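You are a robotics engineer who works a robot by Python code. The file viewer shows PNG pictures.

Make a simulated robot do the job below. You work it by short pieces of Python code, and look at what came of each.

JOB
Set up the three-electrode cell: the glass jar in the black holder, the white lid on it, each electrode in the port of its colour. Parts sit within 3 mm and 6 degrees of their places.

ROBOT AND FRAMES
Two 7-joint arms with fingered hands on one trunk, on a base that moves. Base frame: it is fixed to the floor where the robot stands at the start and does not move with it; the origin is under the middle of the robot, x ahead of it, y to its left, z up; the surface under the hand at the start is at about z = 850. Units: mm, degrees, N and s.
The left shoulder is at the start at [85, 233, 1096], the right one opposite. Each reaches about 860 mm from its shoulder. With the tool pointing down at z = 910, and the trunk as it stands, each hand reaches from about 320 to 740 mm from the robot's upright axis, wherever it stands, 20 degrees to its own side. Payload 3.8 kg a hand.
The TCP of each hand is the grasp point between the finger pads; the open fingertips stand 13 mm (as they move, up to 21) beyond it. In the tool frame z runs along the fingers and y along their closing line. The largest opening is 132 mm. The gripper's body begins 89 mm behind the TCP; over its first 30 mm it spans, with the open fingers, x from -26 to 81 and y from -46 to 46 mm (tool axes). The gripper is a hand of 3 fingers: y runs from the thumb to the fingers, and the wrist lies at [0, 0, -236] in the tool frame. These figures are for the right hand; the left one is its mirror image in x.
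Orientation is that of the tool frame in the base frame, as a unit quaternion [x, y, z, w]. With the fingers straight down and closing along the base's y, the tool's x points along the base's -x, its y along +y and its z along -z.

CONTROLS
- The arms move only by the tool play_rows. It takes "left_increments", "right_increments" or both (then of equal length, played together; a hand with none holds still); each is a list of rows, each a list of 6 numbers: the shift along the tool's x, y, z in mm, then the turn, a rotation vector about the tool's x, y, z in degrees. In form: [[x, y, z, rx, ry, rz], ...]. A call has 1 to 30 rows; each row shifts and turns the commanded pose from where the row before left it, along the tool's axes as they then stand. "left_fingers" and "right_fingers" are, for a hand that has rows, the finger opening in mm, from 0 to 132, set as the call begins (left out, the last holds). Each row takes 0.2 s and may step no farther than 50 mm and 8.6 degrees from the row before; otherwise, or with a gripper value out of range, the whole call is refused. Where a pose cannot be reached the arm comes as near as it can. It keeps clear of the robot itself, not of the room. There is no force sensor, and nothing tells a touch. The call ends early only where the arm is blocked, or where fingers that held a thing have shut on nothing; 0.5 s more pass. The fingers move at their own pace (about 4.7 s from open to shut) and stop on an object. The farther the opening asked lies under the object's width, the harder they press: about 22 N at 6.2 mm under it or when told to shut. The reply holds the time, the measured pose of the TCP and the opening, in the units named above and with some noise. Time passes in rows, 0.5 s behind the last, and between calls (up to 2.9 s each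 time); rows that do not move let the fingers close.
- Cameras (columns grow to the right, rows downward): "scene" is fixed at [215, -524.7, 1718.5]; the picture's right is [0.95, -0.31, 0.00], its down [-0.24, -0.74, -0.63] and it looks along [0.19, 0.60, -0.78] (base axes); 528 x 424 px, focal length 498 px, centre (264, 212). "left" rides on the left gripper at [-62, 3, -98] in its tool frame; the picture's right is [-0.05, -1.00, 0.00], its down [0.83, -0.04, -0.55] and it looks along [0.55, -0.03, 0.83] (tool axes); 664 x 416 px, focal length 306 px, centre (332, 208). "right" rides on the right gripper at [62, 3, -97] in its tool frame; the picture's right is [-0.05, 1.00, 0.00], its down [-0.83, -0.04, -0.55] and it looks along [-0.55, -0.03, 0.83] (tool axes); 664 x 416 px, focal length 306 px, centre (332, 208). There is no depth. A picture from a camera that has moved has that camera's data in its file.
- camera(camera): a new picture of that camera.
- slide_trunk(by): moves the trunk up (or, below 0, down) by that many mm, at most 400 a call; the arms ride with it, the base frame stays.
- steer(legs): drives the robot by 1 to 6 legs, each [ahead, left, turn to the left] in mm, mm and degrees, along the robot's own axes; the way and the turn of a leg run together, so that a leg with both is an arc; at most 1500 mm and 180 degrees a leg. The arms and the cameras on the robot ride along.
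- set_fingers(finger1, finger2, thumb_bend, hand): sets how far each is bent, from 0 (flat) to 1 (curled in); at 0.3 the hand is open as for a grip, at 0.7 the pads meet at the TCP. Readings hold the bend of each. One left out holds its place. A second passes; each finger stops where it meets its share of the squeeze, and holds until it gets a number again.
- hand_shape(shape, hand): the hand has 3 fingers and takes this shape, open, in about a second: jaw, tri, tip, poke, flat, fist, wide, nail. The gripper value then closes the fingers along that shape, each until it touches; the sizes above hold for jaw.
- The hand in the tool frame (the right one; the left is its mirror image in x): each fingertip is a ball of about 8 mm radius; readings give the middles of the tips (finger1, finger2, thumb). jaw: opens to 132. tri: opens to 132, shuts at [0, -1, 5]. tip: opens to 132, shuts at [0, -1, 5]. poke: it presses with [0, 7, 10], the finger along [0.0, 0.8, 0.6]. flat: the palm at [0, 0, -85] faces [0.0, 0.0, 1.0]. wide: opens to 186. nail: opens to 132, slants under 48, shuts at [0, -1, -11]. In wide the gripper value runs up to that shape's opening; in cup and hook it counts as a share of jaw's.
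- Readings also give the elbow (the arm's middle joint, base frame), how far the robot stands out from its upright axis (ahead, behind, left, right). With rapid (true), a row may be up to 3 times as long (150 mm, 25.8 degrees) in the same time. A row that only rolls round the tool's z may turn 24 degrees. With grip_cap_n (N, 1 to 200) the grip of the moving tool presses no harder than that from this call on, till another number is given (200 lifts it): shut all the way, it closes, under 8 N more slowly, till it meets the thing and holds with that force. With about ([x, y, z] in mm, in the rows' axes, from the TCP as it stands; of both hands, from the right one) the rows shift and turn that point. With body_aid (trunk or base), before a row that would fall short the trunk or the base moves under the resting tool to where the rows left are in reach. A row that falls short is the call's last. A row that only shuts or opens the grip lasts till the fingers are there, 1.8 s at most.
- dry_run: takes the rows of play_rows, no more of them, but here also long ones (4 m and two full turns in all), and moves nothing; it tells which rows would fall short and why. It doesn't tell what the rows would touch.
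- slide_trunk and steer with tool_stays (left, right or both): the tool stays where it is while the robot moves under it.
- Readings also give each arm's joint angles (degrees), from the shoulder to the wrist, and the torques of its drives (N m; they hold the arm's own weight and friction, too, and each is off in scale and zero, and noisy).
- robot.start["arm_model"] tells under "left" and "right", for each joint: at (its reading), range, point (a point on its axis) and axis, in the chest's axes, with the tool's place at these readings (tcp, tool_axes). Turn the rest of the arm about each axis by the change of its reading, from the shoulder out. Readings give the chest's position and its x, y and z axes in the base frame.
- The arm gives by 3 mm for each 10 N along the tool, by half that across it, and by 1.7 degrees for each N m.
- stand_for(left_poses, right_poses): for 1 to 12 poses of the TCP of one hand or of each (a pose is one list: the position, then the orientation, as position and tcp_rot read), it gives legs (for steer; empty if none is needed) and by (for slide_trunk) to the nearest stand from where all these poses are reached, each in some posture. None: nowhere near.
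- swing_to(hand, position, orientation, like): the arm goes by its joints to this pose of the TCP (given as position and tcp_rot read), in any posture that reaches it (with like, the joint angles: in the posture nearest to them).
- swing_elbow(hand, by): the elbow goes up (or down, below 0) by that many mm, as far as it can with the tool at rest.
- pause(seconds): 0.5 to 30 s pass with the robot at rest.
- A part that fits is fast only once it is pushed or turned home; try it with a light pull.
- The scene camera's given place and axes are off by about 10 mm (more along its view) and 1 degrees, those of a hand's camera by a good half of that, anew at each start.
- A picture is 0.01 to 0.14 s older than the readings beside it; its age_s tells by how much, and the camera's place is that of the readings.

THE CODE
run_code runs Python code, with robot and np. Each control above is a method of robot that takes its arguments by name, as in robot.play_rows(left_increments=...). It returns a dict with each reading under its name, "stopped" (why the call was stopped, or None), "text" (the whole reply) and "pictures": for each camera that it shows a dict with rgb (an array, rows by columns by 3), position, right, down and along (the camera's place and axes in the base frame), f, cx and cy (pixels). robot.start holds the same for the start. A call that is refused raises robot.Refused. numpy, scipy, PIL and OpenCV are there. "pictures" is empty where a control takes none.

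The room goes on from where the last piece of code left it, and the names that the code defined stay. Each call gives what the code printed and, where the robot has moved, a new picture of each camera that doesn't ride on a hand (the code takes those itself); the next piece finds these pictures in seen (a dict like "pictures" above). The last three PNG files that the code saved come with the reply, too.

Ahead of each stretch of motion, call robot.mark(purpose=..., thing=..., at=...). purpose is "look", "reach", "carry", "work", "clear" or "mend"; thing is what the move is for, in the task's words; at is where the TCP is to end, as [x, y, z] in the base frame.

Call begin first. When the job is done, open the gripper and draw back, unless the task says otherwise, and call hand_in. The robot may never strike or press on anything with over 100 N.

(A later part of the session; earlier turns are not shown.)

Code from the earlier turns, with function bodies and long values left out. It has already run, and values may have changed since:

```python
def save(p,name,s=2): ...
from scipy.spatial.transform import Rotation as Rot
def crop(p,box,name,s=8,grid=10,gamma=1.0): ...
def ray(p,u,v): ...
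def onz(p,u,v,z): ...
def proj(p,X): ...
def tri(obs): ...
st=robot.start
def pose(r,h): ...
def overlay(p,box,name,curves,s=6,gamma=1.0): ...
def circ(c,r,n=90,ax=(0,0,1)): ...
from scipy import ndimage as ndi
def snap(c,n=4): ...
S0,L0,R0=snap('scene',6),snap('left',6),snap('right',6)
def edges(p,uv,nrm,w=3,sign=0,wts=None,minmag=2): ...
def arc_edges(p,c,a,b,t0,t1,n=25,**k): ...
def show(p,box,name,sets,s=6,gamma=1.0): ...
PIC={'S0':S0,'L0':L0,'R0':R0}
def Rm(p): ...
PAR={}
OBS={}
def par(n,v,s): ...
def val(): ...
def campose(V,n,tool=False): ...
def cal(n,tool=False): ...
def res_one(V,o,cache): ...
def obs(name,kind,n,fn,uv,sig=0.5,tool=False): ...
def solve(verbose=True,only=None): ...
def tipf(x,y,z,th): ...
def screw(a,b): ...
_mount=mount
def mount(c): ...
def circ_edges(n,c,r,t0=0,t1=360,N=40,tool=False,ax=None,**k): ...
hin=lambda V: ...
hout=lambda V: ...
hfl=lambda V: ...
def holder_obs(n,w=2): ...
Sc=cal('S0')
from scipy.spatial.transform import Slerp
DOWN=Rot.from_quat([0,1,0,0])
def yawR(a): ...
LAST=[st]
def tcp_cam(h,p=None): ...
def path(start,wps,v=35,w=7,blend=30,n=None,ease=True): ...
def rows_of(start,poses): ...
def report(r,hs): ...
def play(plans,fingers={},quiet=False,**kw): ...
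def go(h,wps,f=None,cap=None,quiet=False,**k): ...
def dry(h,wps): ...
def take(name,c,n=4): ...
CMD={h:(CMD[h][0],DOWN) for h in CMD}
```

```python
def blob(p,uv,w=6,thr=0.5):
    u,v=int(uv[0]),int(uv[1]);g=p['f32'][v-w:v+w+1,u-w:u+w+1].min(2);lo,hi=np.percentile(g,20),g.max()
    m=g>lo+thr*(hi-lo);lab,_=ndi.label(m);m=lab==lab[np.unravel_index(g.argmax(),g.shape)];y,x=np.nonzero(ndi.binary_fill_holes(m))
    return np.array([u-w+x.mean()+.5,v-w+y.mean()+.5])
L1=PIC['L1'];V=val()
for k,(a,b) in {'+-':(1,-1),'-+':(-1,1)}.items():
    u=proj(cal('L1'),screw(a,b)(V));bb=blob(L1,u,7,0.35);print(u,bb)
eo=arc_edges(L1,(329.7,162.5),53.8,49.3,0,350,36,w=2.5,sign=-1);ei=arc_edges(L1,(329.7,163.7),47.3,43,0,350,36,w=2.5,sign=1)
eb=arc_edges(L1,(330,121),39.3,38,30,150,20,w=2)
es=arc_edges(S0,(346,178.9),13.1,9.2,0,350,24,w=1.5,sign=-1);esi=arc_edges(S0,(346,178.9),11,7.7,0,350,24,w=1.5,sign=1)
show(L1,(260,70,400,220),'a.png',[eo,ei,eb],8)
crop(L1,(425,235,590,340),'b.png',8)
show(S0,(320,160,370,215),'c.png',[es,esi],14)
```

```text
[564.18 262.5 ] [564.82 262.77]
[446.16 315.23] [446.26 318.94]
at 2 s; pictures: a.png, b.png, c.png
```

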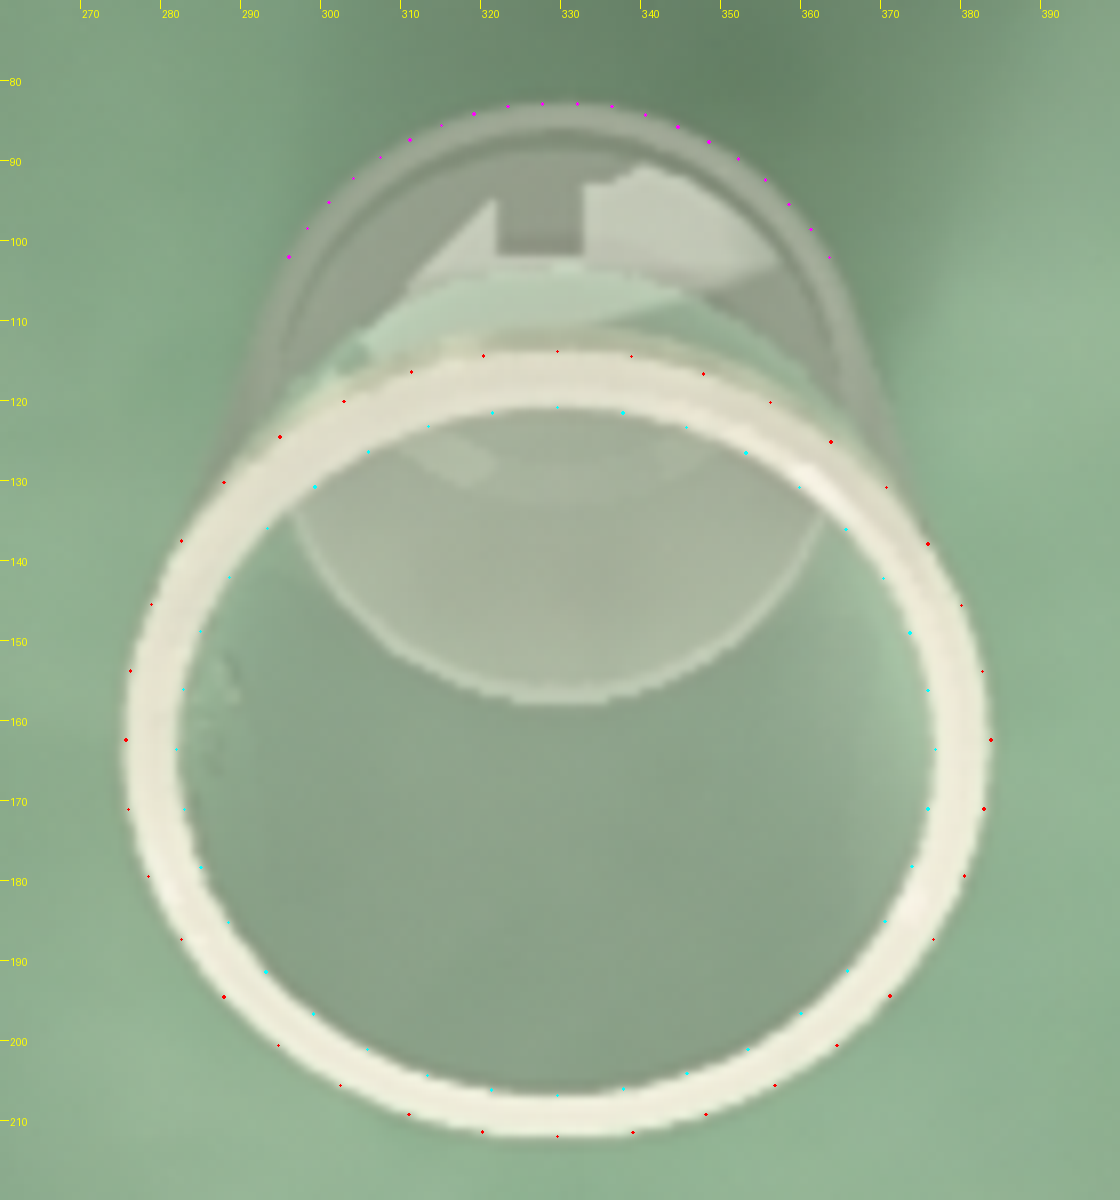

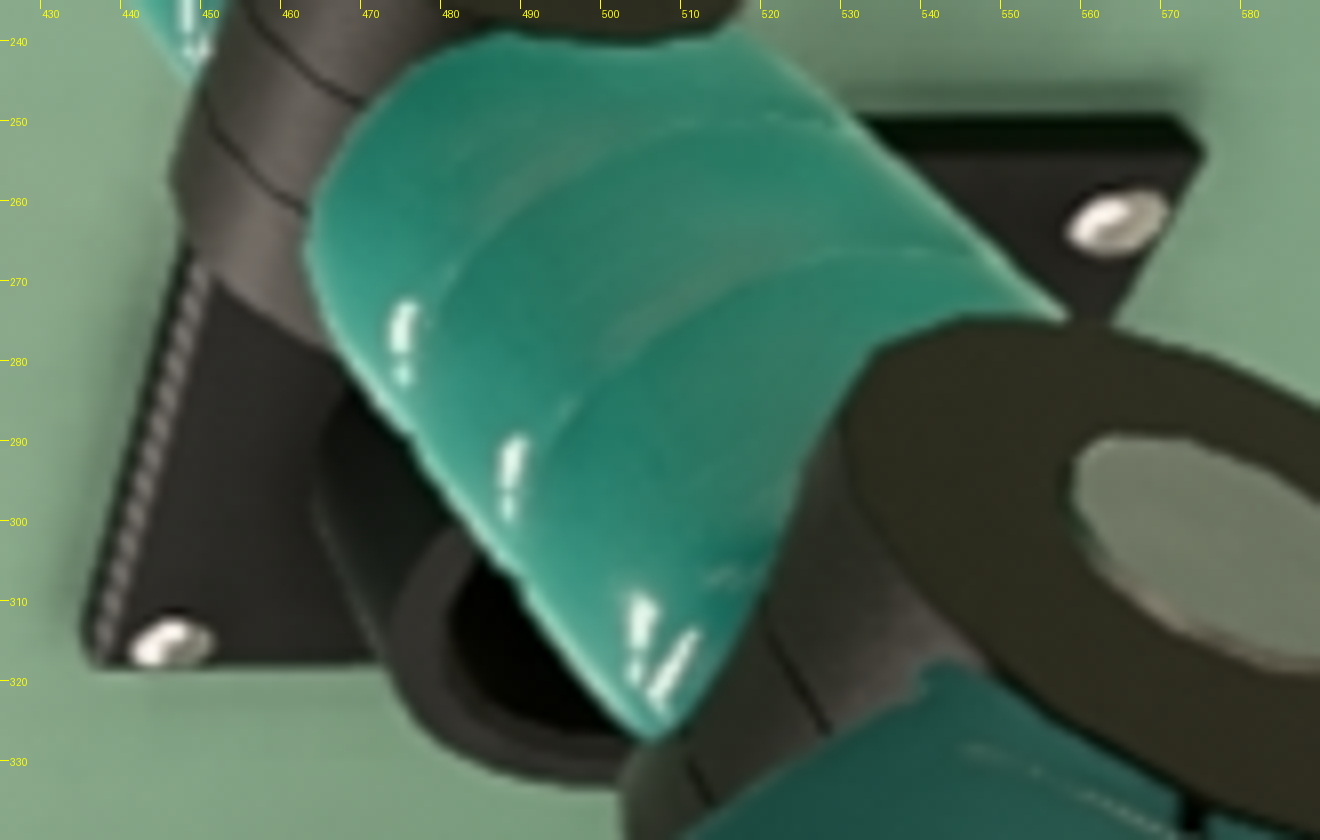

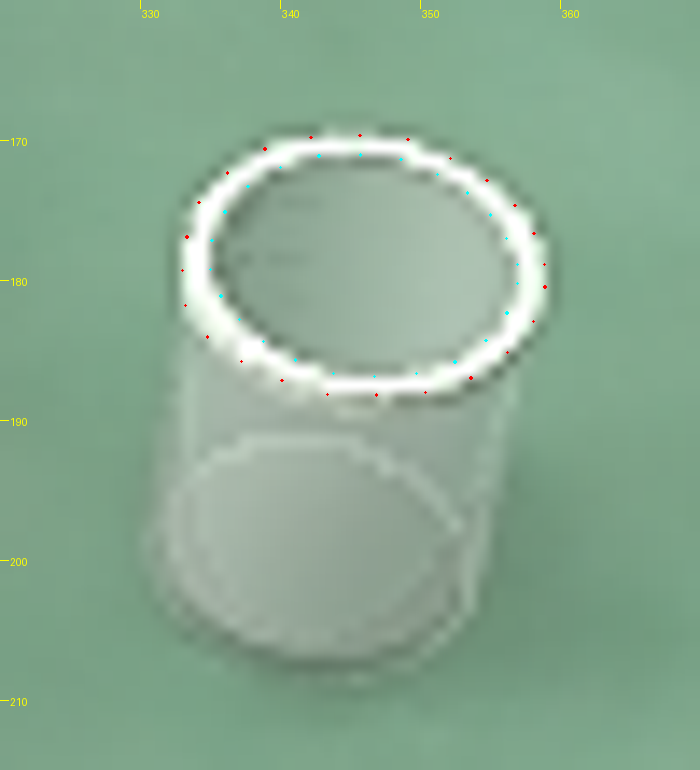

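```python
obs('s+-','pt','L1',screw(1,-1),(564.7,262.7),.4);obs('s-+','pt','L1',screw(-1,1),(446.5,315.4),.4)
par('J0',[623,140],20);par('Jd',[27.5,24,70,26.5,27.5,24],5);par('zt',[850],1.5)
obs('jo','circ','L1',lambda V:([*V['J0'],V['zt'][0]+V['Jd'][2]-1],V['Jd'][0]),eo,.5)
obs('ji','circ','L1',lambda V:([*V['J0'],V['zt'][0]+V['Jd'][2]],V['Jd'][1]),ei,.4)
obs('jb','circ','L1',lambda V:([*V['J0'],V['zt'][0]],V['Jd'][3]),eb,.4)
obs('jo','circ','S0',lambda V:([*V['J0'],V['zt'][0]+V['Jd'][2]-1],V['Jd'][4]),es,.4)
obs('ji','circ','S0',lambda V:([*V['J0'],V['zt'][0]+V['Jd'][2]],V['Jd'][5]),esi,.4)
def line_edges(p,a,b,n=10,**k):
    a,b=np.array(a,float),np.array(b,float);d=(b-a)/np.linalg.norm(b-a)
    return edges(p,np.linspace(a,b,n),np.tile([d[1],-d[0]],(n,1)),**k)
e=np.r_[line_edges(L1,(291.5,112),(285.5,131),w=2),line_edges(L1,(368,112),(373.5,131),w=2)]
obs('js','cyl','L1',lambda V:([*V['J0'],880],V['Jd'][3]),e,.5)
solve()
```

```text
scene [ 6.43 -5.67 21.83  0.65  0.05  0.48] +- [6.9  5.69 5.48 0.31 0.38 0.23]
left [ 3.03 -3.19 -1.97  0.24 -0.09  0.45] +- [0.55 0.48 0.55 0.19 0.14 0.1 ]
right [-4.77  5.3  -6.85  0.1  -0.11  0.05] +- [0.59 0.48 0.57 0.18 0.16 0.11]
rtip [7.32 8.34] +- [0.18 0.25]
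dtip [ 0.51  0.22 -0.47 -0.11] +- [0.38 0.36 0.38 0.37]
H [468.07 -34.63] +- [0.76 0.62]
Hs [  3.46  36.14  46.12 860.46] +- [0.17 0.16 0.16 0.9 ]
pinb [ 520.2  -227.47  960.9 ] +- [2.26 0.93 2.57]
pinr [ 523.69 -272.43  961.09] +- [2.24 1.09 2.51]
ping [ 525.64 -317.39  961.78] +- [2.24 1.35 2.47]
Hr [ 27.56  33.87 880.57 858.53] +- [0.15 0.19 0.88 0.97]
J0 [621.19 137.47] +- [0.62 0.45]
Jd [27.57 24.03 70.07 27.06 27.9  23.43] +- [0.22 0.19 0.99 0.24 0.39 0.37]
zt [850.84] +- [1.28]
{'L0.t1': 0.54, 'L0.t2': 0.57, 'L0.th': 0.18, 'R0.t1': 0.46, 'R0.t2': 0.48, 'R0.th': 0.45, 'S0.s++': 0.12, 'L0.s++': 0.17, 'R0.s++': 0.15, 'S0.s+-': 0.1, 'L0.s+-': 0.16, 'R0.s+-': 0.08, 'S0.s-+': 0.13, 'L0.s-+': 0.17, 'R0.s-+': 0.06, 'S0.s--': 0.01, 'L0.s--': 0.04, 'R0.s--': 0.37, 'S0.pinb': 0.2, 'R0.pinb': 0.15, 'S0.pinr': 0.08, 'R0.pinr': 0.06, 'S0.ping': 0.03, 'R0.ping': 0.02, 'L0.hin': 0.37, 'L0.hout': 0.2, 'L0.hfl': 0.12, 'R0.hin': 0.14, 'R0.hout': 0.19, 'R0.hfl': 0.09, 'S0.hin': 0.38, 'S0.hout': 0.1, 'S0.hfl': 0.27, 'L1.s+-': 0.05, 'L1.s-+': 0.02, 'L1.jo': 0.55, 'L1.ji': 0.29, 'L1.jb': 0.08, 'S0.jo': 0.25, 'S0.ji': 0.11, 'L1.js': 0.86}
at 2 s; pictures: none, as the robot has not moved
```

```python
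robot.mark(purpose='reach',thing='glass jar',at=[621,136.5,910])
go('left',[((620.3,136.8,910),yawR(0))],f=72,v=25)
def grip(h,f,n=1,cap=None): return play({h:[CMD[h]]*n},{h:f},**({} if cap is None else {'grip_cap_n':cap}))
grip('left',40,cap=16)
take('L2','left');save(PIC['L2'],'left.png')
```

```text
t 3.5 stopped None base [1.2, 1.9, 0.1] trunk [-385.0, 97.0]
left cmd [620.3 136.8 910. ] cam [621.32 137.35 907.56] read [622.1, 136.4, 908.0] rot err [0.07 0.18 0.03] grip 70.6 
  tips [[-12.2, 43.4, 5.2], [11.7, 43.3, 4.8], [-0.6, -45.0, 4.3]] bend [0.49, 0.49, 0.48] 
  q [116.5, 48.2, -78.6, 68.2, -82.1, 91.0, -44.4] tau [19.44, 3.81, 6.16, -2.28, 0.15, 0.11, -0.01] elbow [388.9, 326.8, 1135.8]
t 4.7 stopped None base [1.2, 1.9, 0.1] trunk [-385.0, 97.0]
left cmd [620.3 136.8 910. ] cam [621.34 137.29 907.75] read [622.1, 136.3, 908.2] rot err [0.03 0.17 0.03] grip 46.1 
  tips [[-12.8, 31.0, 4.6], [11.7, 31.9, 5.1], [0.9, -30.9, 4.2]] bend [0.56, 0.56, 0.56] 
  q [116.5, 48.2, -78.6, 68.2, -82.1, 91.0, -44.4] tau [19.59, 3.75, 5.55, -2.66, 0.2, 0.2, -0.13] elbow [388.9, 326.8, 1135.8]
at 5 s; pictures: scene, left.png
```

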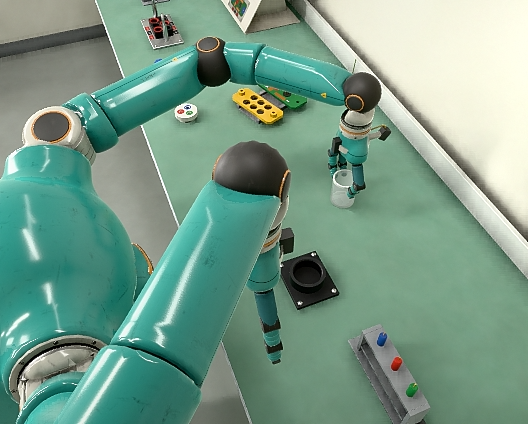

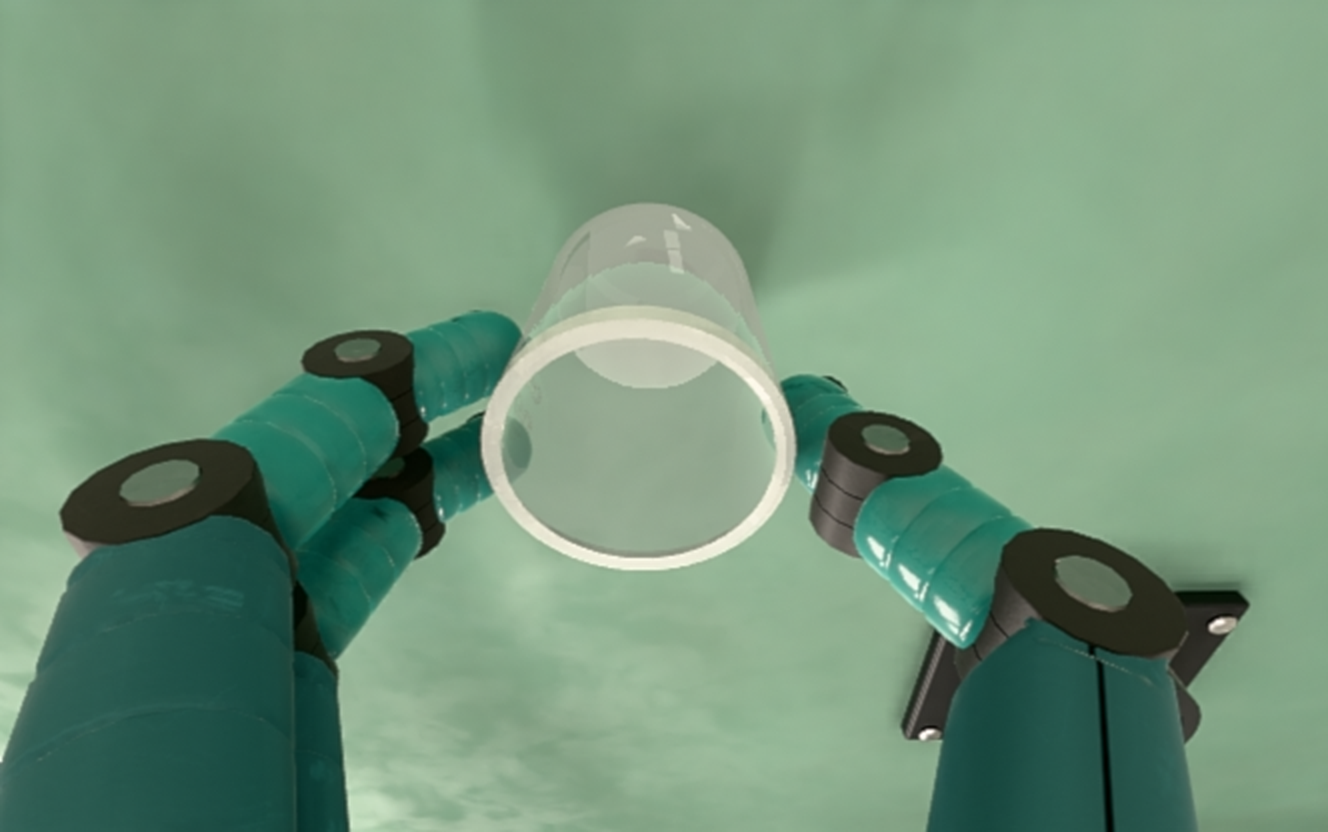

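```python
robot.mark(purpose='carry',thing='glass jar',at=[468,-35.5,915])
go('left',[((620.3,136.8,970),yawR(0)),((467.3,-35.8,975),yawR(0)),((467.3,-35.8,952),yawR(0))],v=28,blend=35)
take('L3','left');take('R3','right');take('S3','scene');save(PIC['L3'],'left.png');save(PIC['R3'],'right.png')
```

```text
t 7.9 stopped None base [1.2, 1.9, 0.1] trunk [-385.0, 97.0]
left cmd [467.3 -35.8 952. ] cam [468.73 -36.62 951.76] read [466.7, -36.7, 952.9] rot err [ 0.05  0.22 -0.03] grip 46.2 
  tips [[-12.8, 31.0, 4.6], [12.2, 31.3, 5.4], [0.1, -31.4, 4.7]] bend [0.56, 0.56, 0.56] 
  q [126.1, 36.7, -76.5, 90.9, -76.4, 91.5, -8.0] tau [17.6, 3.26, 6.58, -3.04, 0.15, 0.14, -0.08] elbow [397.9, 255.2, 1173.8]
at 8 s; pictures: scene, left.png, right.png
```

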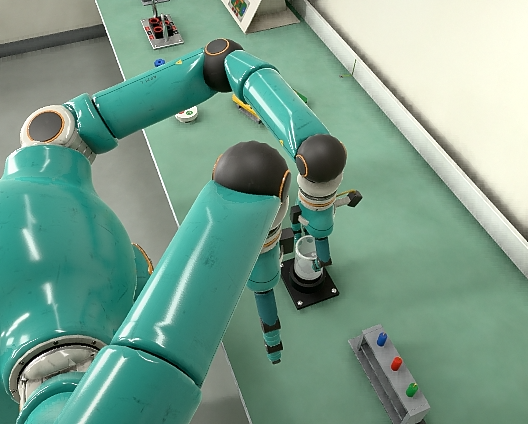

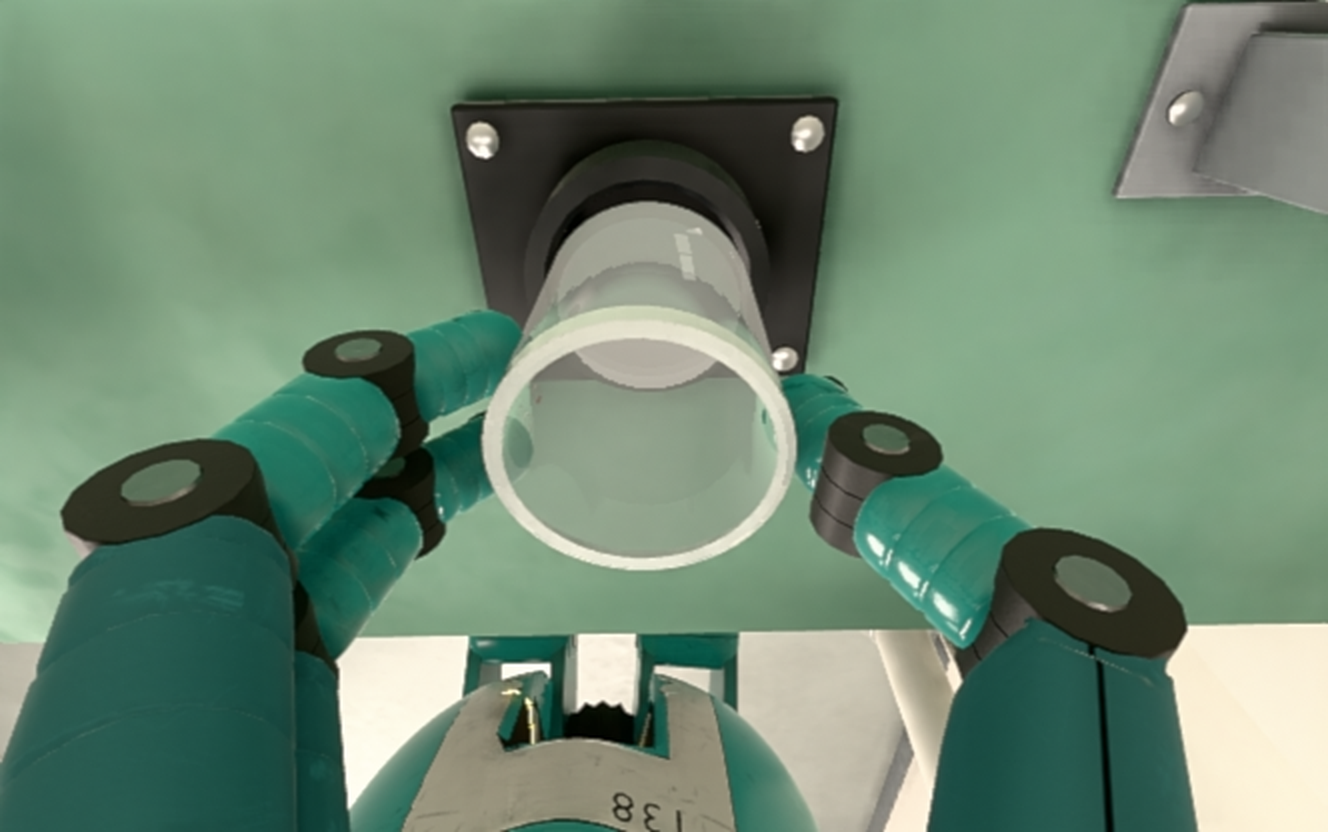

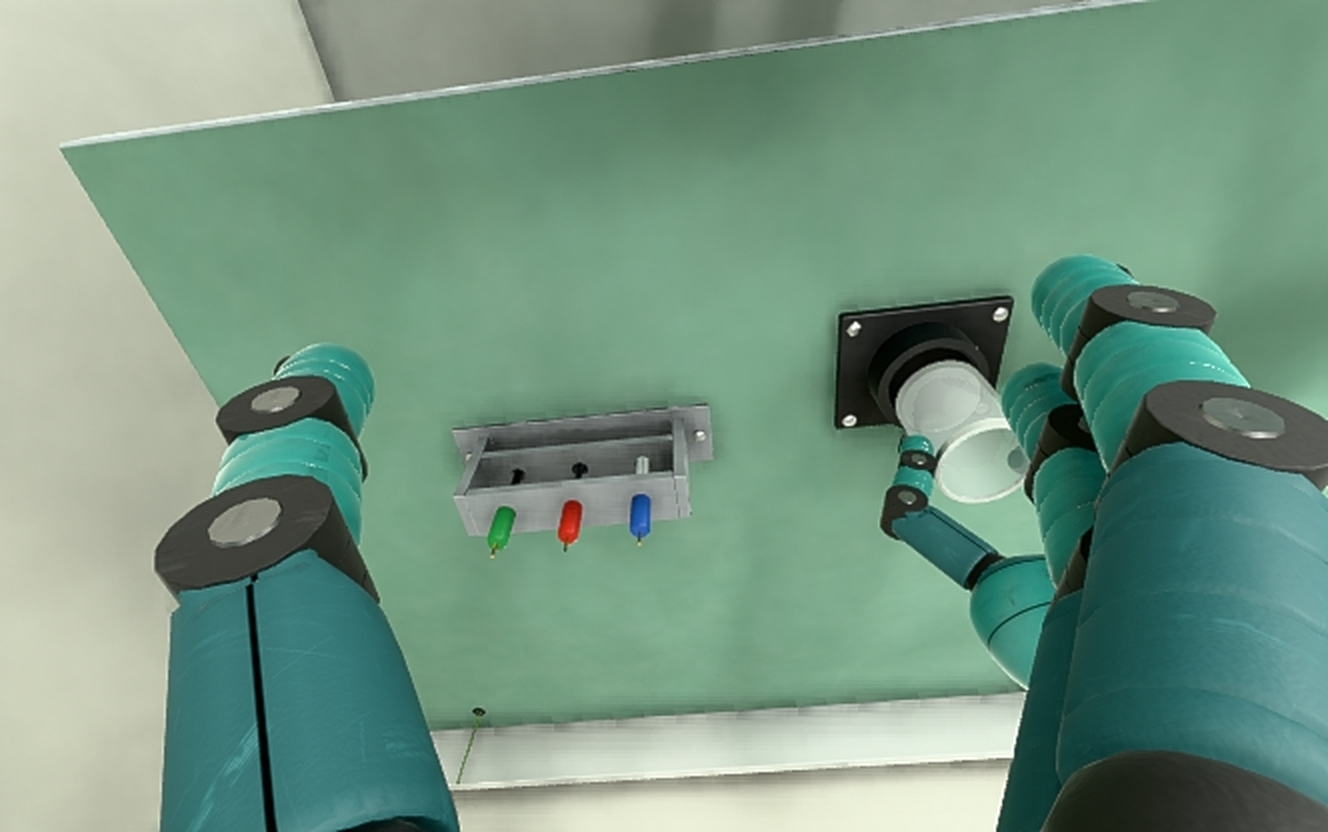

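```python
L3,R3=PIC['L3'],PIC['R3']
def screw_obs(n,keys,rad=4.3):
    V=val();out=[]
    for k in keys:
        a,b=(1 if k[0]=='+' else -1),(1 if k[1]=='+' else -1);X=screw(a,b)(V);p=cal(n)
        for it in range(2):
            e=circ_edges(n,X,rad,N=24,sign=-1,w=2.5,minmag=5);(c,ax,an)=cv2.fitEllipse(e.astype(np.float32));X=onz(p,*c,X[2])
        out.append(e);print(n,k,np.array(c),np.array(c)-proj(p,screw(a,b)(V)));obs('s'+k,'pt',n,screw(a,b),c,.4)
    return np.concatenate(out)
import cv2
s1=screw_obs('L3',['++','+-']);s2=screw_obs('R3',['++','+-','-+','--'],4.2)
obs('s--','pt','L3',screw(-1,-1),(392,179),.6)
V=val()
jb=[468.5,-35.3,895];jt=[468.7,-35.3,965]
e1=circ_edges('L3',jb,26.8,-55,55,24,sign=-1,w=4);e2=circ_edges('L3',jt,24,0,360,40,sign=1,w=4);e3=circ_edges('L3',jt,27.5,90,270,24,sign=-1,w=4)
e4=circ_edges('L3',*hin(V),-70,70,24,sign=1,w=3,minmag=1);e5=circ_edges('L3',*hout(V),-70,70,24,sign=-1,w=3,minmag=.7)
show(L3,(215,40,425,295),'a.png',[s1,e1,e2,e3,e4,e5],5,.7)
f1=circ_edges('R3',jb,26.8,150,285,24,sign=-1,w=3);f2=circ_edges('R3',jt,24,0,360,40,sign=1,w=2);f3=circ_edges('R3',jt,27.5,-80,50,24,sign=-1,w=2)
f4=circ_edges('R3',*hin(V),150,280,24,sign=1,w=2,minmag=1);f5=circ_edges('R3',*hout(V),150,280,24,sign=-1,w=2,minmag=1)
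show(R3,(410,140,525,265),'b.png',[s2,f1,f2,f3,f4,f5],10,.7)
```

```text
L3 ++ [241.31  70.14] [ 0.35 -0.85]
L3 +- [403.8   66.97] [ 0.85 -1.02]
R3 ++ [490.89 204.28] [0.38 0.37]
R3 +- [424.86 210.47] [0.29 0.4 ]
R3 -+ [500.38 157.28] [0.26 0.24]
R3 -- [426.91 164.68] [-0.55  0.19]
at 8 s; pictures: a.png, b.png
```

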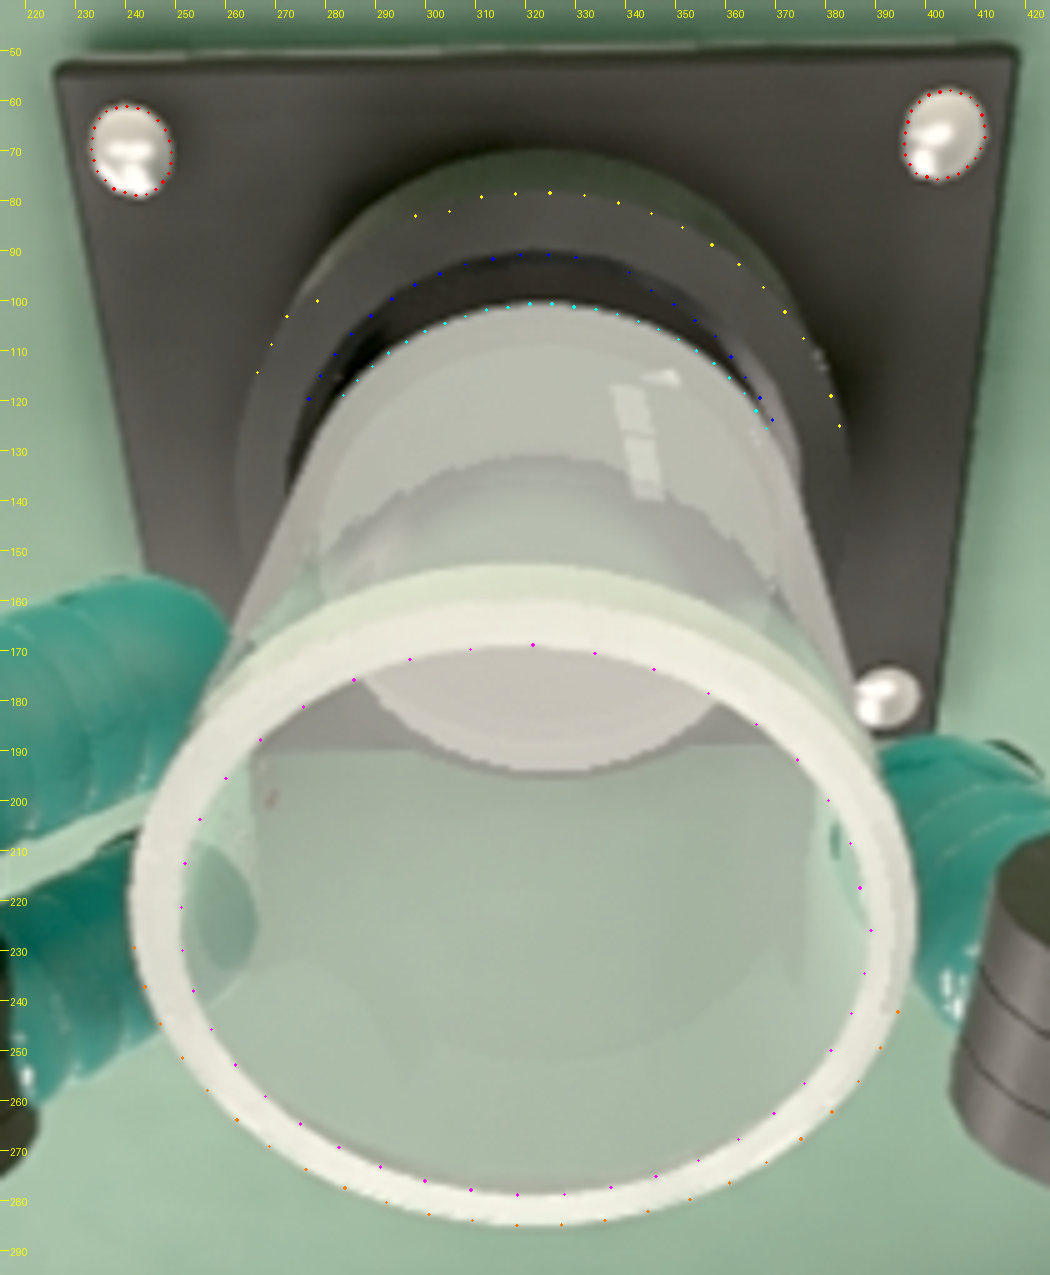

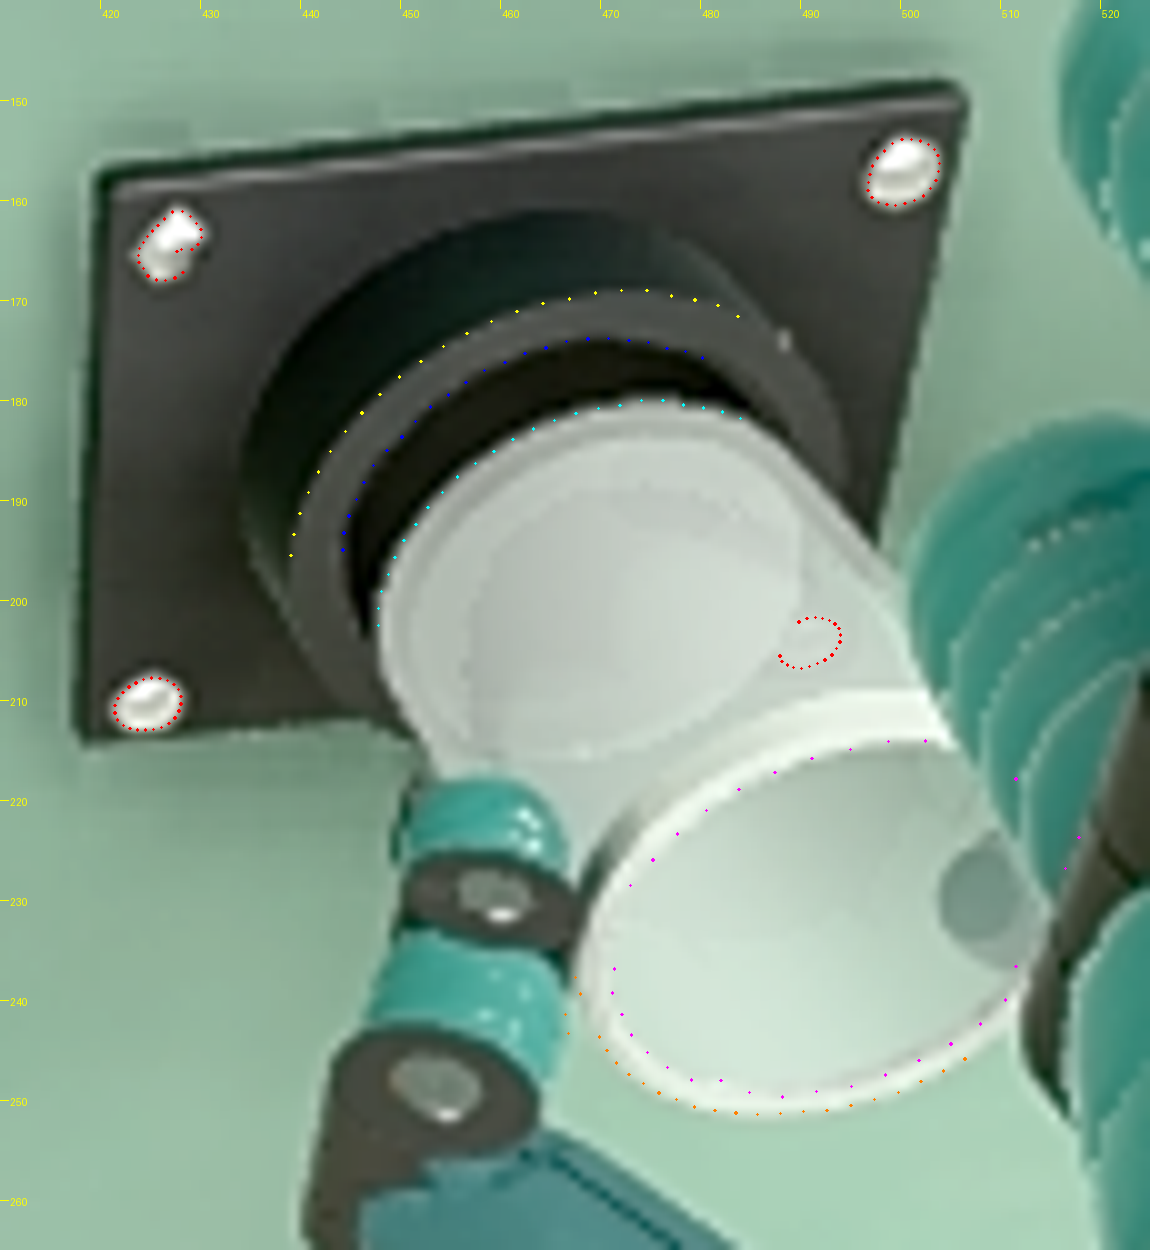

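```python
par('J3',[468.5,-35.3,895,0,0],np.array([5,5,5,.03,.03]))
def jar(nm,h,ri):
    def f(V):
        J=V[nm];ax=np.array([J[3],J[4],1]);return (J[:3]+ax*h*V['Jd'][2],V['Jd'][ri],ax)
    return f
obs('jb','circ','L3',jar('J3',0,3),e1,.4);obs('ji','circ','L3',jar('J3',1,1),e2,.4);obs('jo','circ','L3',jar('J3',1,0),e3,.4)
obs('hin','circ','L3',hin,e4[(e4[:,0]>285)&(e4[:,0]<345)],.5);obs('hout','circ','L3',hout,e5,.6)
obs('jb','circ','R3',jar('J3',0,3),f1,.4);obs('ji','circ','R3',jar('J3',1,1),f2[f2[:,0]<510],.4);obs('jo','circ','R3',jar('J3',1,0),f3[f3[:,0]>469],.4)
obs('hin','circ','R3',hin,f4,.4);obs('hout','circ','R3',hout,f5,.4)
obs('jo','circ','L1',lambda V:([*V['J0'],V['zt'][0]+V['Jd'][2]],V['Jd'][0]),eo[eo[:,1]>150],.4)
del OBS[('L1','js')]
e=np.r_[line_edges(L3,(271,142),(262.5,163),w=2),line_edges(L3,(376,140),(384,170),w=2)]
obs('js','cyl','L3',jar('J3',.3,3),e,.5)
solve()
print(mount('left')[2],mount('right')[2])
```

```text
scene [ 7.18 -2.94 20.34  0.79  0.04  0.37] +- [6.78 5.26 4.04 0.29 0.38 0.21]
left [ 2.73 -2.72 -1.62  0.45  0.02  0.39] +- [0.44 0.37 0.52 0.13 0.11 0.08]
right [-4.22  5.26 -6.59  0.09 -0.24  0.11] +- [0.44 0.38 0.54 0.13 0.1  0.09]
rtip [7.27 8.48] +- [0.18 0.24]
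dtip [ 0.38  0.23 -0.34  0.04] +- [0.37 0.36 0.37 0.36]
H [468.97 -34.83] +- [0.4  0.44]
Hs [  3.48  35.98  46.22 859.97] +- [0.13 0.12 0.12 0.7 ]
pinb [ 521.5  -227.94  959.8 ] +- [2.04 0.79 2.35]
pinr [ 524.97 -273.07  960.01] +- [2.   0.87 2.23]
ping [ 526.88 -318.2   960.76] +- [1.97 1.02 2.14]
Hr [ 27.86  34.14 880.21 857.53] +- [0.12 0.12 0.68 0.75]
J0 [621.75 137.45] +- [0.4  0.44]
Jd [27.26 23.86 68.22 27.13 27.97 23.49] +- [0.11 0.09 0.4  0.12 0.38 0.36]
zt [853.2] +- [0.71]
J3 [468.65 -35.73 895.87  -0.     0.01] +- [0.4  0.42 0.64 0.   0.  ]
{'L0.t1': 0.66, 'L0.t2': 0.63, 'L0.th': 0.16, 'R0.t1': 0.54, 'R0.t2': 0.51, 'R0.th': 0.41, 'S0.s++': 0.1, 'L0.s++': 0.25, 'R0.s++': 0.1, 'S0.s+-': 0.17, 'L0.s+-': 0.09, 'R0.s+-': 0.08, 'S0.s-+': 0.06, 'L0.s-+': 0.28, 'R0.s-+': 0.04, 'S0.s--': 0.1, 'L0.s--': 0.13, 'R0.s--': 0.4, 'S0.pinb': 0.21, 'R0.pinb': 0.16, 'S0.pinr': 0.09, 'R0.pinr': 0.07, 'S0.ping': 0.07, 'R0.ping': 0.06, 'L0.hin': 0.51, 'L0.hout': 0.24, 'L0.hfl': 0.13, 'R0.hin': 0.26, 'R0.hout': 0.21, 'R0.hfl': 0.1, 'S0.hin': 0.34, 'S0.hout': 0.09, 'S0.hfl': 0.25, 'L1.s+-': 0.06, 'L1.s-+': 0.03, 'L1.jo': 0.14, 'L1.ji': 0.13, 'L1.jb': 0.08, 'S0.jo': 0.25, 'S0.ji': 0.11, 'L3.s++': 0.61, 'L3.s+-': 0.32, 'R3.s++': 0.18, 'R3.s+-': 0.12, 'R3.s-+': 0.09, 'R3.s--': 0.52, 'L3.s--': 0.06, 'L3.jb': 0.17, 'L3.ji': 0.22, 'L3.jo': 0.11, 'L3.hin': 0.45, 'L3.hout': 0.79, 'R3.jb': 0.11, 'R3.ji': 0.23, 'R3.jo': 0.14, 'R3.hin': 0.17, 'R3.hout': 0.18, 'L3.js': 0.15}
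[[-60.8    3.2  -98.92]
 [-62.2    3.   -98.72]
 [-61.21   4.   -97.32]
 [-64.01   3.1  -96.53]] [[ 62.3    1.87 -95.6 ]
 [ 62.4    1.68 -95.7 ]
 [ 62.4    1.68 -95.6 ]]
at 8 s; pictures: none, as the robot has not moved
```

```python
np.set_printoptions(precision=3,suppress=True,linewidth=150)
print(val()['J3'])
t0,q0=tcp_cam('left');JB=q0.inv().apply(val()['J3'][:3]-t0);print('foot in tool',JB)
c=CMD['left'][0]
go('left',[(c+[.3,.9,-8],yawR(0)),(c+[.3,.9,-19],yawR(0))],v=7,blend=4)
t,q=tcp_cam('left');print('foot',t+q.apply(JB))
take('L4','left');take('R4','right');crop(PIC['L4'],(200,40,440,295),'a.png',4,gamma=.7);crop(PIC['R4'],(410,140,525,265),'b.png',8,gamma=.7)
```

```text
[468.651 -35.725 895.873  -0.003   0.007]
foot in tool [-0.284  0.886 55.982]
t 9.2 stopped None base [1.2, 1.9, 0.1] trunk [-385.0, 97.0]
left cmd [467.6 -34.9 933. ] cam [467.292 -35.264 932.937] read [467.9, -35.4, 931.8] rot err [-0.009  0.172  0.11 ] grip 46.2 
  tips [[-12.8, 31.0, 4.6], [12.2, 31.3, 5.4], [0.1, -31.4, 4.7]] bend [0.56, 0.56, 0.56] 
  q [124.3, 36.7, -77.4, 92.1, -78.0, 89.8, -7.4] tau [18.04, 3.96, 6.25, -2.67, 0.13, 0.13, -0.07] elbow [400.1, 256.6, 1164.2]
foot [467.406 -34.386 876.955]
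at 9 s; pictures: scene, a.png, b.png
```

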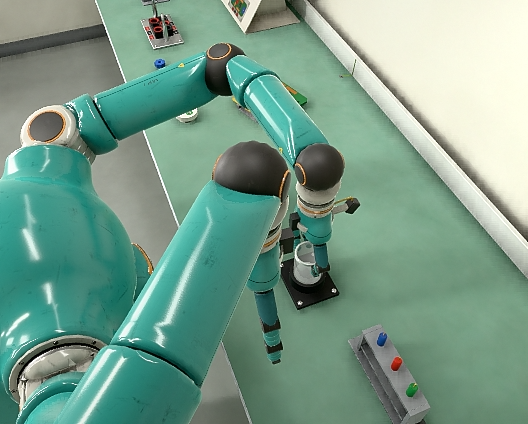

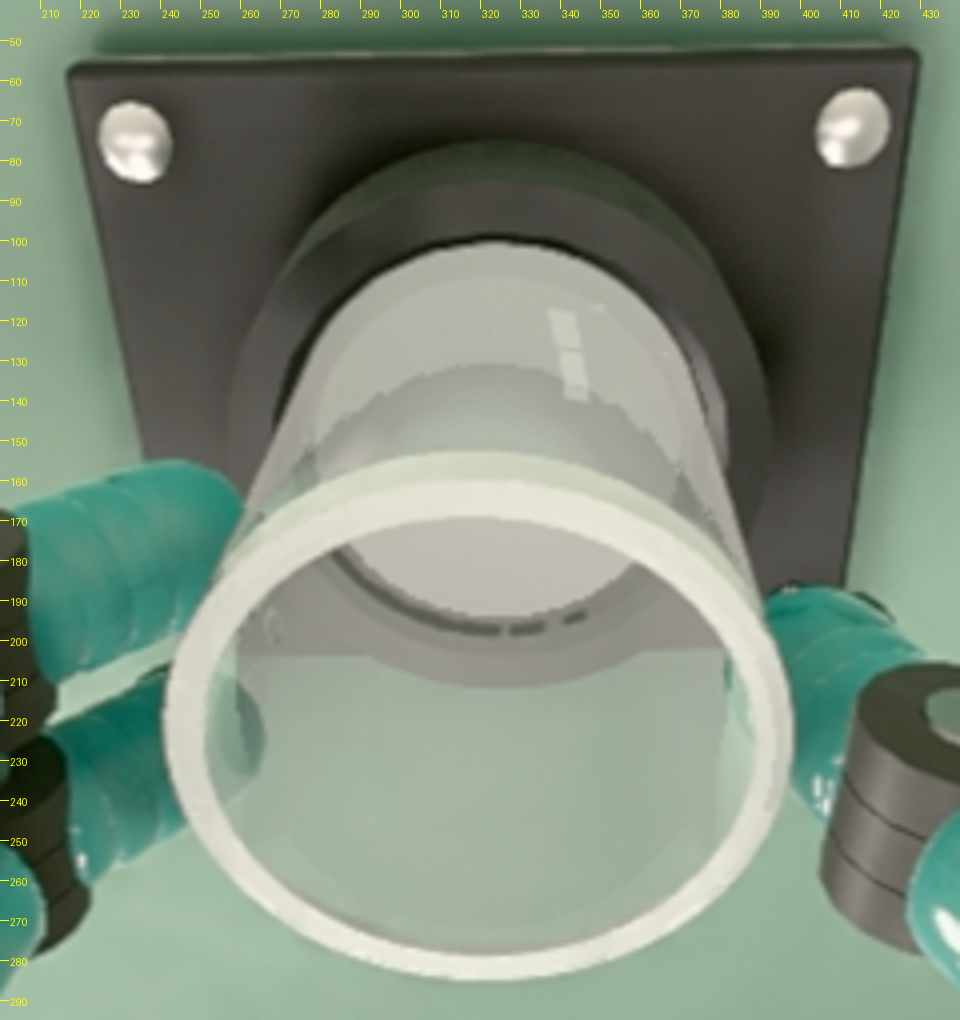

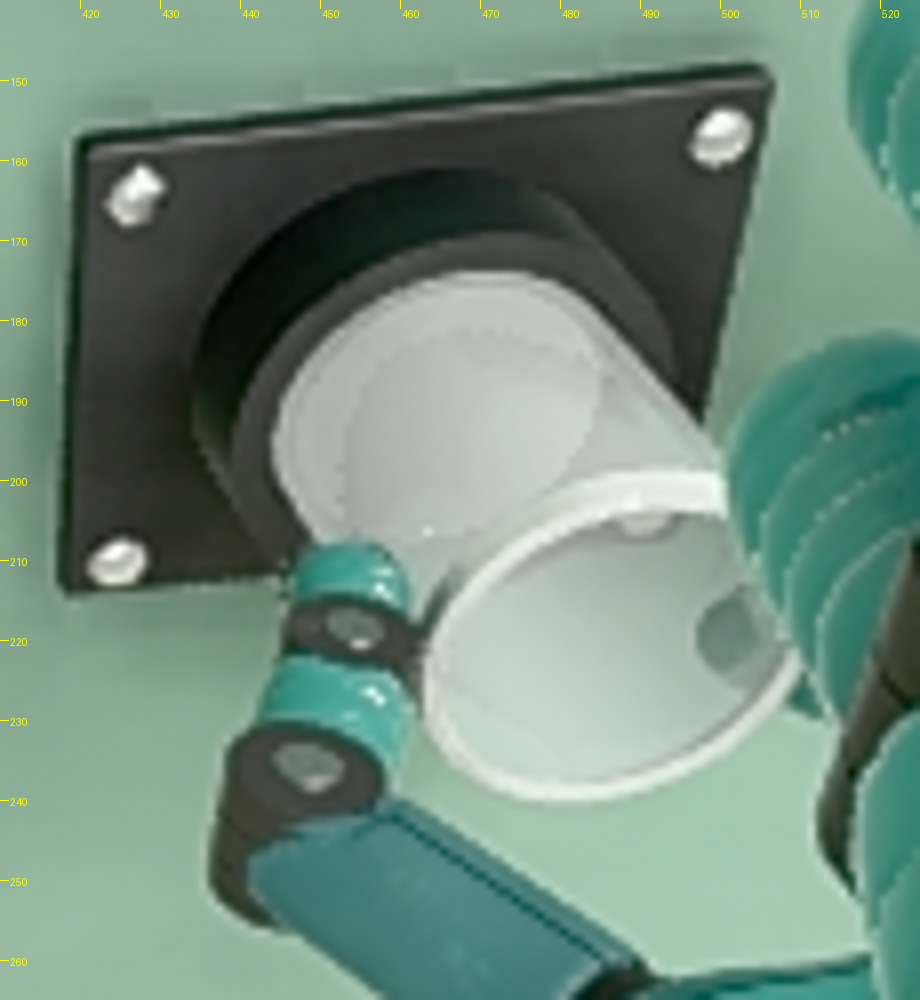

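```python
for k in PAR:
    if k.startswith('n_'): PAR[k][2]=np.array([.7,.7,.7,.07,.07,.07])
_take=take
def take(name,c,n=4):
    p=_take(name,c,n)
    if c!='scene': p['cmd']=CMD[c]
    return p
_solve=solve
def solve(verbose=True,only=None):
    for n in {o[1] for o in OBS.values() if not o[5]}:
        if PIC[n]['cam']!='scene' and 'n_'+n not in PAR: par('n_'+n,np.zeros(6),np.array([.7,.7,.7,.07,.07,.07]))
    _solve(verbose,only)
screw_obs('L4',['++','+-']);screw_obs('R4',['+-','-+'],4.2);del OBS[('R3','s--')]
par('J4',[468.5,-35,877,0,0],np.array([5,5,5,.03,.03]));V=val()
jb=[468.5,-34.6,877];jt=[468.5,-34.4,945.3]
e1=circ_edges('L4',jb,27,-45,45,24,sign=-1,w=3);e2=circ_edges('L4',jt,24,0,360,40,sign=1,w=5);e3=circ_edges('L4',jt,27.3,90,270,24,sign=-1,w=5)
f2=circ_edges('R4',jt,24,0,360,40,sign=1,w=2);f3=circ_edges('R4',jt,27.3,-60,50,24,sign=-1,w=2)
obs('jb','circ','L4',jar('J4',0,3),e1,.4);obs('ji','circ','L4',jar('J4',1,1),e2,.4);obs('jo','circ','L4',jar('J4',1,0),e3,.4)
obs('ji','circ','R4',jar('J4',1,1),f2[f2[:,0]<501],.4);obs('jo','circ','R4',jar('J4',1,0),f3,.4)
obs('hout','circ','R4',hout,circ_edges('R4',*hout(V),150,280,24,sign=-1,w=2,minmag=1),.4)
solve()
for k,v in PAR.items():
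    if k.startswith('n_'): print(k,v[0])
```

```text
L4 ++ [233.89   75.498] [-0.783  2.379]
L4 +- [413.261  72.045] [-0.778  1.516]
R4 +- [424.807 210.465] [0.222 0.285]
R4 -+ [500.289 157.241] [ 0.173 -0.055]
scene [ 7.038 -4.353 20.566  0.722  0.035  0.458] +- [6.815 5.455 4.586 0.297 0.38  0.221]
left [ 2.909 -3.022 -1.698  0.352 -0.026  0.45 ] +- [0.469 0.378 0.522 0.14  0.119 0.087]
right [-4.276  5.492 -6.796  0.147 -0.201  0.091] +- [0.481 0.4   0.549 0.139 0.119 0.093]
rtip [7.306 8.434] +- [0.178 0.241]
dtip [ 0.432  0.258 -0.395 -0.008] +- [0.372 0.358 0.372 0.36 ]
H [468.575 -34.681] +- [0.479 0.51 ]
Hs [  3.513  35.976  46.198 860.112] +- [0.122 0.119 0.129 0.746]
pinb [ 520.973 -227.8    960.115] +- [2.104 0.873 2.444]
pinr [ 524.441 -272.889  960.318] +- [2.069 0.962 2.348]
ping [ 526.352 -317.976  961.039] +- [2.058 1.136 2.293]
Hr [ 27.896  34.173 880.294 857.577] +- [0.12  0.128 0.717 0.792]
J0 [621.693 137.429] +- [0.574 0.644]
Jd [27.288 23.906 68.179 27.141 27.947 23.473] +- [0.1   0.083 0.396 0.121 0.381 0.366]
zt [852.888] +- [0.808]
J3 [468.278 -35.583 895.893  -0.002   0.007] +- [0.479 0.504 0.706 0.003 0.003]
J4 [467.916 -34.533 876.563  -0.002   0.008] +- [0.494 0.527 0.76  0.003 0.003]
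{'L0.t1': 0.59, 'L0.t2': 0.62, 'L0.th': 0.16, 'R0.t1': 0.53, 'R0.t2': 0.49, 'R0.th': 0.43, 'S0.s++': 0.05, 'L0.s++': 0.34, 'R0.s++': 0.12, 'S0.s+-': 0.13, 'L0.s+-': 0.07, 'R0.s+-': 0.04, 'S0.s-+': 0.07, 'L0.s-+': 0.25, 'R0.s-+': 0.06, 'S0.s--': 0.11, 'L0.s--': 0.18, 'R0.s--': 0.43, 'S0.pinb': 0.22, 'R0.pinb': 0.16, 'S0.pinr': 0.07, 'R0.pinr': 0.05, 'S0.ping': 0.03, 'R0.ping': 0.03, 'L0.hin': 0.52, 'L0.hout': 0.24, 'L0.hfl': 0.14, 'R0.hin': 0.27, 'R0.hout': 0.23, 'R0.hfl': 0.1, 'S0.hin': 0.34, 'S0.hout': 0.11, 'S0.hfl': 0.27, 'L1.s+-': 0.01, 'L1.s-+': 0.04, 'L1.jo': 0.15, 'L1.ji': 0.14, 'L1.jb': 0.08, 'S0.jo': 0.25, 'S0.ji': 0.11, 'L3.s++': 0.5, 'L3.s+-': 0.42, 'R3.s++': 0.14, 'R3.s+-': 0.07, 'R3.s-+': 0.14, 'L3.s--': 0.08, 'L3.jb': 0.17, 'L3.ji': 0.21, 'L3.jo': 0.12, 'L3.hin': 0.45, 'L3.hout': 0.77, 'R3.jb': 0.11, 'R3.ji': 0.23, 'R3.jo': 0.13, 'R3.hin': 0.16, 'R3.hout': 0.18, 'L3.js': 0.15, 'L4.s++': 0.19, 'L4.s+-': 0.14, 'R4.s+-': 0.13, 'R4.s-+': 0.09, 'L4.jb': 0.13, 'L4.ji': 0.18, 'L4.jo': 0.15, 'R4.ji': 0.24, 'R4.jo': 0.11, 'R4.hout': 0.37}
n_R0 [-0.048 -0.132  0.001  0.002 -0.006 -0.006]
n_L0 [ 0.138  0.344  0.117 -0.003 -0.     0.015]
n_L1 [ 0.099  0.071 -0.238  0.    -0.005  0.003]
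n_R3 [-0.06  -0.256 -0.199 -0.008  0.018 -0.008]
n_L3 [-0.532  0.198  0.104  0.012 -0.004  0.008]
n_R4 [-0.005 -0.152 -0.188 -0.014  0.008 -0.01 ]
n_L4 [ 0.394 -0.097 -0.269 -0.002 -0.011 -0.02 ]
at 9 s; pictures: none, as the robot has not moved
```

```python
c=CMD['left'][0]
go('left',[(c+[.6,-.2,-5],yawR(0)),(c+[.6,-.3,-20],yawR(0))],v=7,blend=2)
take('L5','left');take('R5','right');crop(PIC['L5'],(200,40,450,295),'a.png',4,gamma=.7);crop(PIC['R5'],(410,140,525,265),'b.png',8,gamma=.7)
screw_obs('L5',['++','+-']);screw_obs('R5',['+-','-+'],4.2)
par('J5',[468.5,-35,857.5,0,0],np.array([5,5,5,.01,.01]));V=val()
jt=[468.5,-34.4,925.7]
e2=circ_edges('L5',jt,24,0,360,40,sign=1,w=5);e3=circ_edges('L5',jt,27.3,90,270,24,sign=-1,w=5)
f2=circ_edges('R5',jt,24,0,360,40,sign=1,w=2);f3=circ_edges('R5',jt,27.3,-60,50,24,sign=-1,w=2)
obs('ji','circ','L5',jar('J5',1,1),e2,.4);obs('jo','circ','L5',jar('J5',1,0),e3,.4)
obs('ji','circ','R5',jar('J5',1,1),f2[f2[:,0]<500],.4);obs('jo','circ','R5',jar('J5',1,0),f3,.4)
solve(only=['J5','H','Hr','Jd'])
```

```text
t 10.4 stopped None base [1.2, 1.9, 0.1] trunk [-385.0, 97.0]
left cmd [468.2 -35.2 913. ] cam [470.065 -35.743 915.524] read [469.2, -35.4, 914.9] rot err [ 0.077 -0.023  0.019] grip 46.2 
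  tips [[-12.8, 31.0, 4.6], [12.2, 31.3, 5.4], [0.1, -31.4, 4.7]] bend [0.56, 0.56, 0.56] 
  q [122.9, 36.1, -78.2, 92.3, -79.6, 88.5, -7.2] tau [15.42, 3.41, 4.12, -2.2, 0.0, -0.08, -0.16] elbow [401.4, 253.5, 1152.1]
L5 ++ [222.857  84.706] [-1.71  -2.828]
L5 +- [418.72   81.205] [-0.849 -2.961]
R5 +- [424.77  210.419] [0.363 0.271]
R5 -+ [500.205 157.284] [ 0.39  -0.034]
H [468.804 -34.512] +- [0.43  0.474]
Hr [ 27.889  34.171 880.157 857.435] +- [0.119 0.126 0.676 0.745]
Jd [27.262 23.873 68.257 27.124 27.946 23.472] +- [0.088 0.073 0.389 0.117 0.381 0.365]
J5 [469.041 -34.906 859.798   0.     -0.001] +- [0.586 0.554 0.746 0.005 0.005]
{'L0.t1': 0.62, 'L0.t2': 0.62, 'L0.th': 0.16, 'R0.t1': 0.54, 'R0.t2': 0.51, 'R0.th': 0.42, 'S0.s++': 0.05, 'L0.s++': 0.33, 'R0.s++': 0.13, 'S0.s+-': 0.11, 'L0.s+-': 0.06, 'R0.s+-': 0.02, 'S0.s-+': 0.08, 'L0.s-+': 0.21, 'R0.s-+': 0.05, 'S0.s--': 0.1, 'L0.s--': 0.19, 'R0.s--': 0.42, 'S0.pinb': 0.22, 'R0.pinb': 0.16, 'S0.pinr': 0.07, 'R0.pinr': 0.06, 'S0.ping': 0.04, 'R0.ping': 0.03, 'L0.hin': 0.52, 'L0.hout': 0.25, 'L0.hfl': 0.13, 'R0.hin': 0.26, 'R0.hout': 0.23, 'R0.hfl': 0.1, 'S0.hin': 0.34, 'S0.hout': 0.11, 'S0.hfl': 0.27, 'L1.s+-': 0.06, 'L1.s-+': 0.08, 'L1.jo': 0.15, 'L1.ji': 0.13, 'L1.jb': 0.08, 'S0.jo': 0.25, 'S0.ji': 0.11, 'L3.s++': 0.52, 'L3.s+-': 0.46, 'R3.s++': 0.15, 'R3.s+-': 0.07, 'R3.s-+': 0.11, 'L3.s--': 0.04, 'L3.jb': 0.17, 'L3.ji': 0.22, 'L3.jo': 0.11, 'L3.hin': 0.44, 'L3.hout': 0.78, 'R3.jb': 0.11, 'R3.ji': 0.23, 'R3.jo': 0.13, 'R3.hin': 0.16, 'R3.hout': 0.18, 'L3.js': 0.16, 'L4.s++': 0.2, 'L4.s+-': 0.11, 'R4.s+-': 0.12, 'R4.s-+': 0.07, 'L4.jb': 0.13, 'L4.ji': 0.18, 'L4.jo': 0.14, 'R4.ji': 0.24, 'R4.jo': 0.11, 'R4.hout': 0.37, 'L5.s++': 0.04, 'L5.s+-': 0.08, 'R5.s+-': 0.1, 'R5.s-+': 0.14, 'L5.ji': 0.2, 'L5.jo': 0.09, 'R5.ji':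 0.29, 'R5.jo': 0.07}
at 10 s; pictures: scene, a.png, b.png
```

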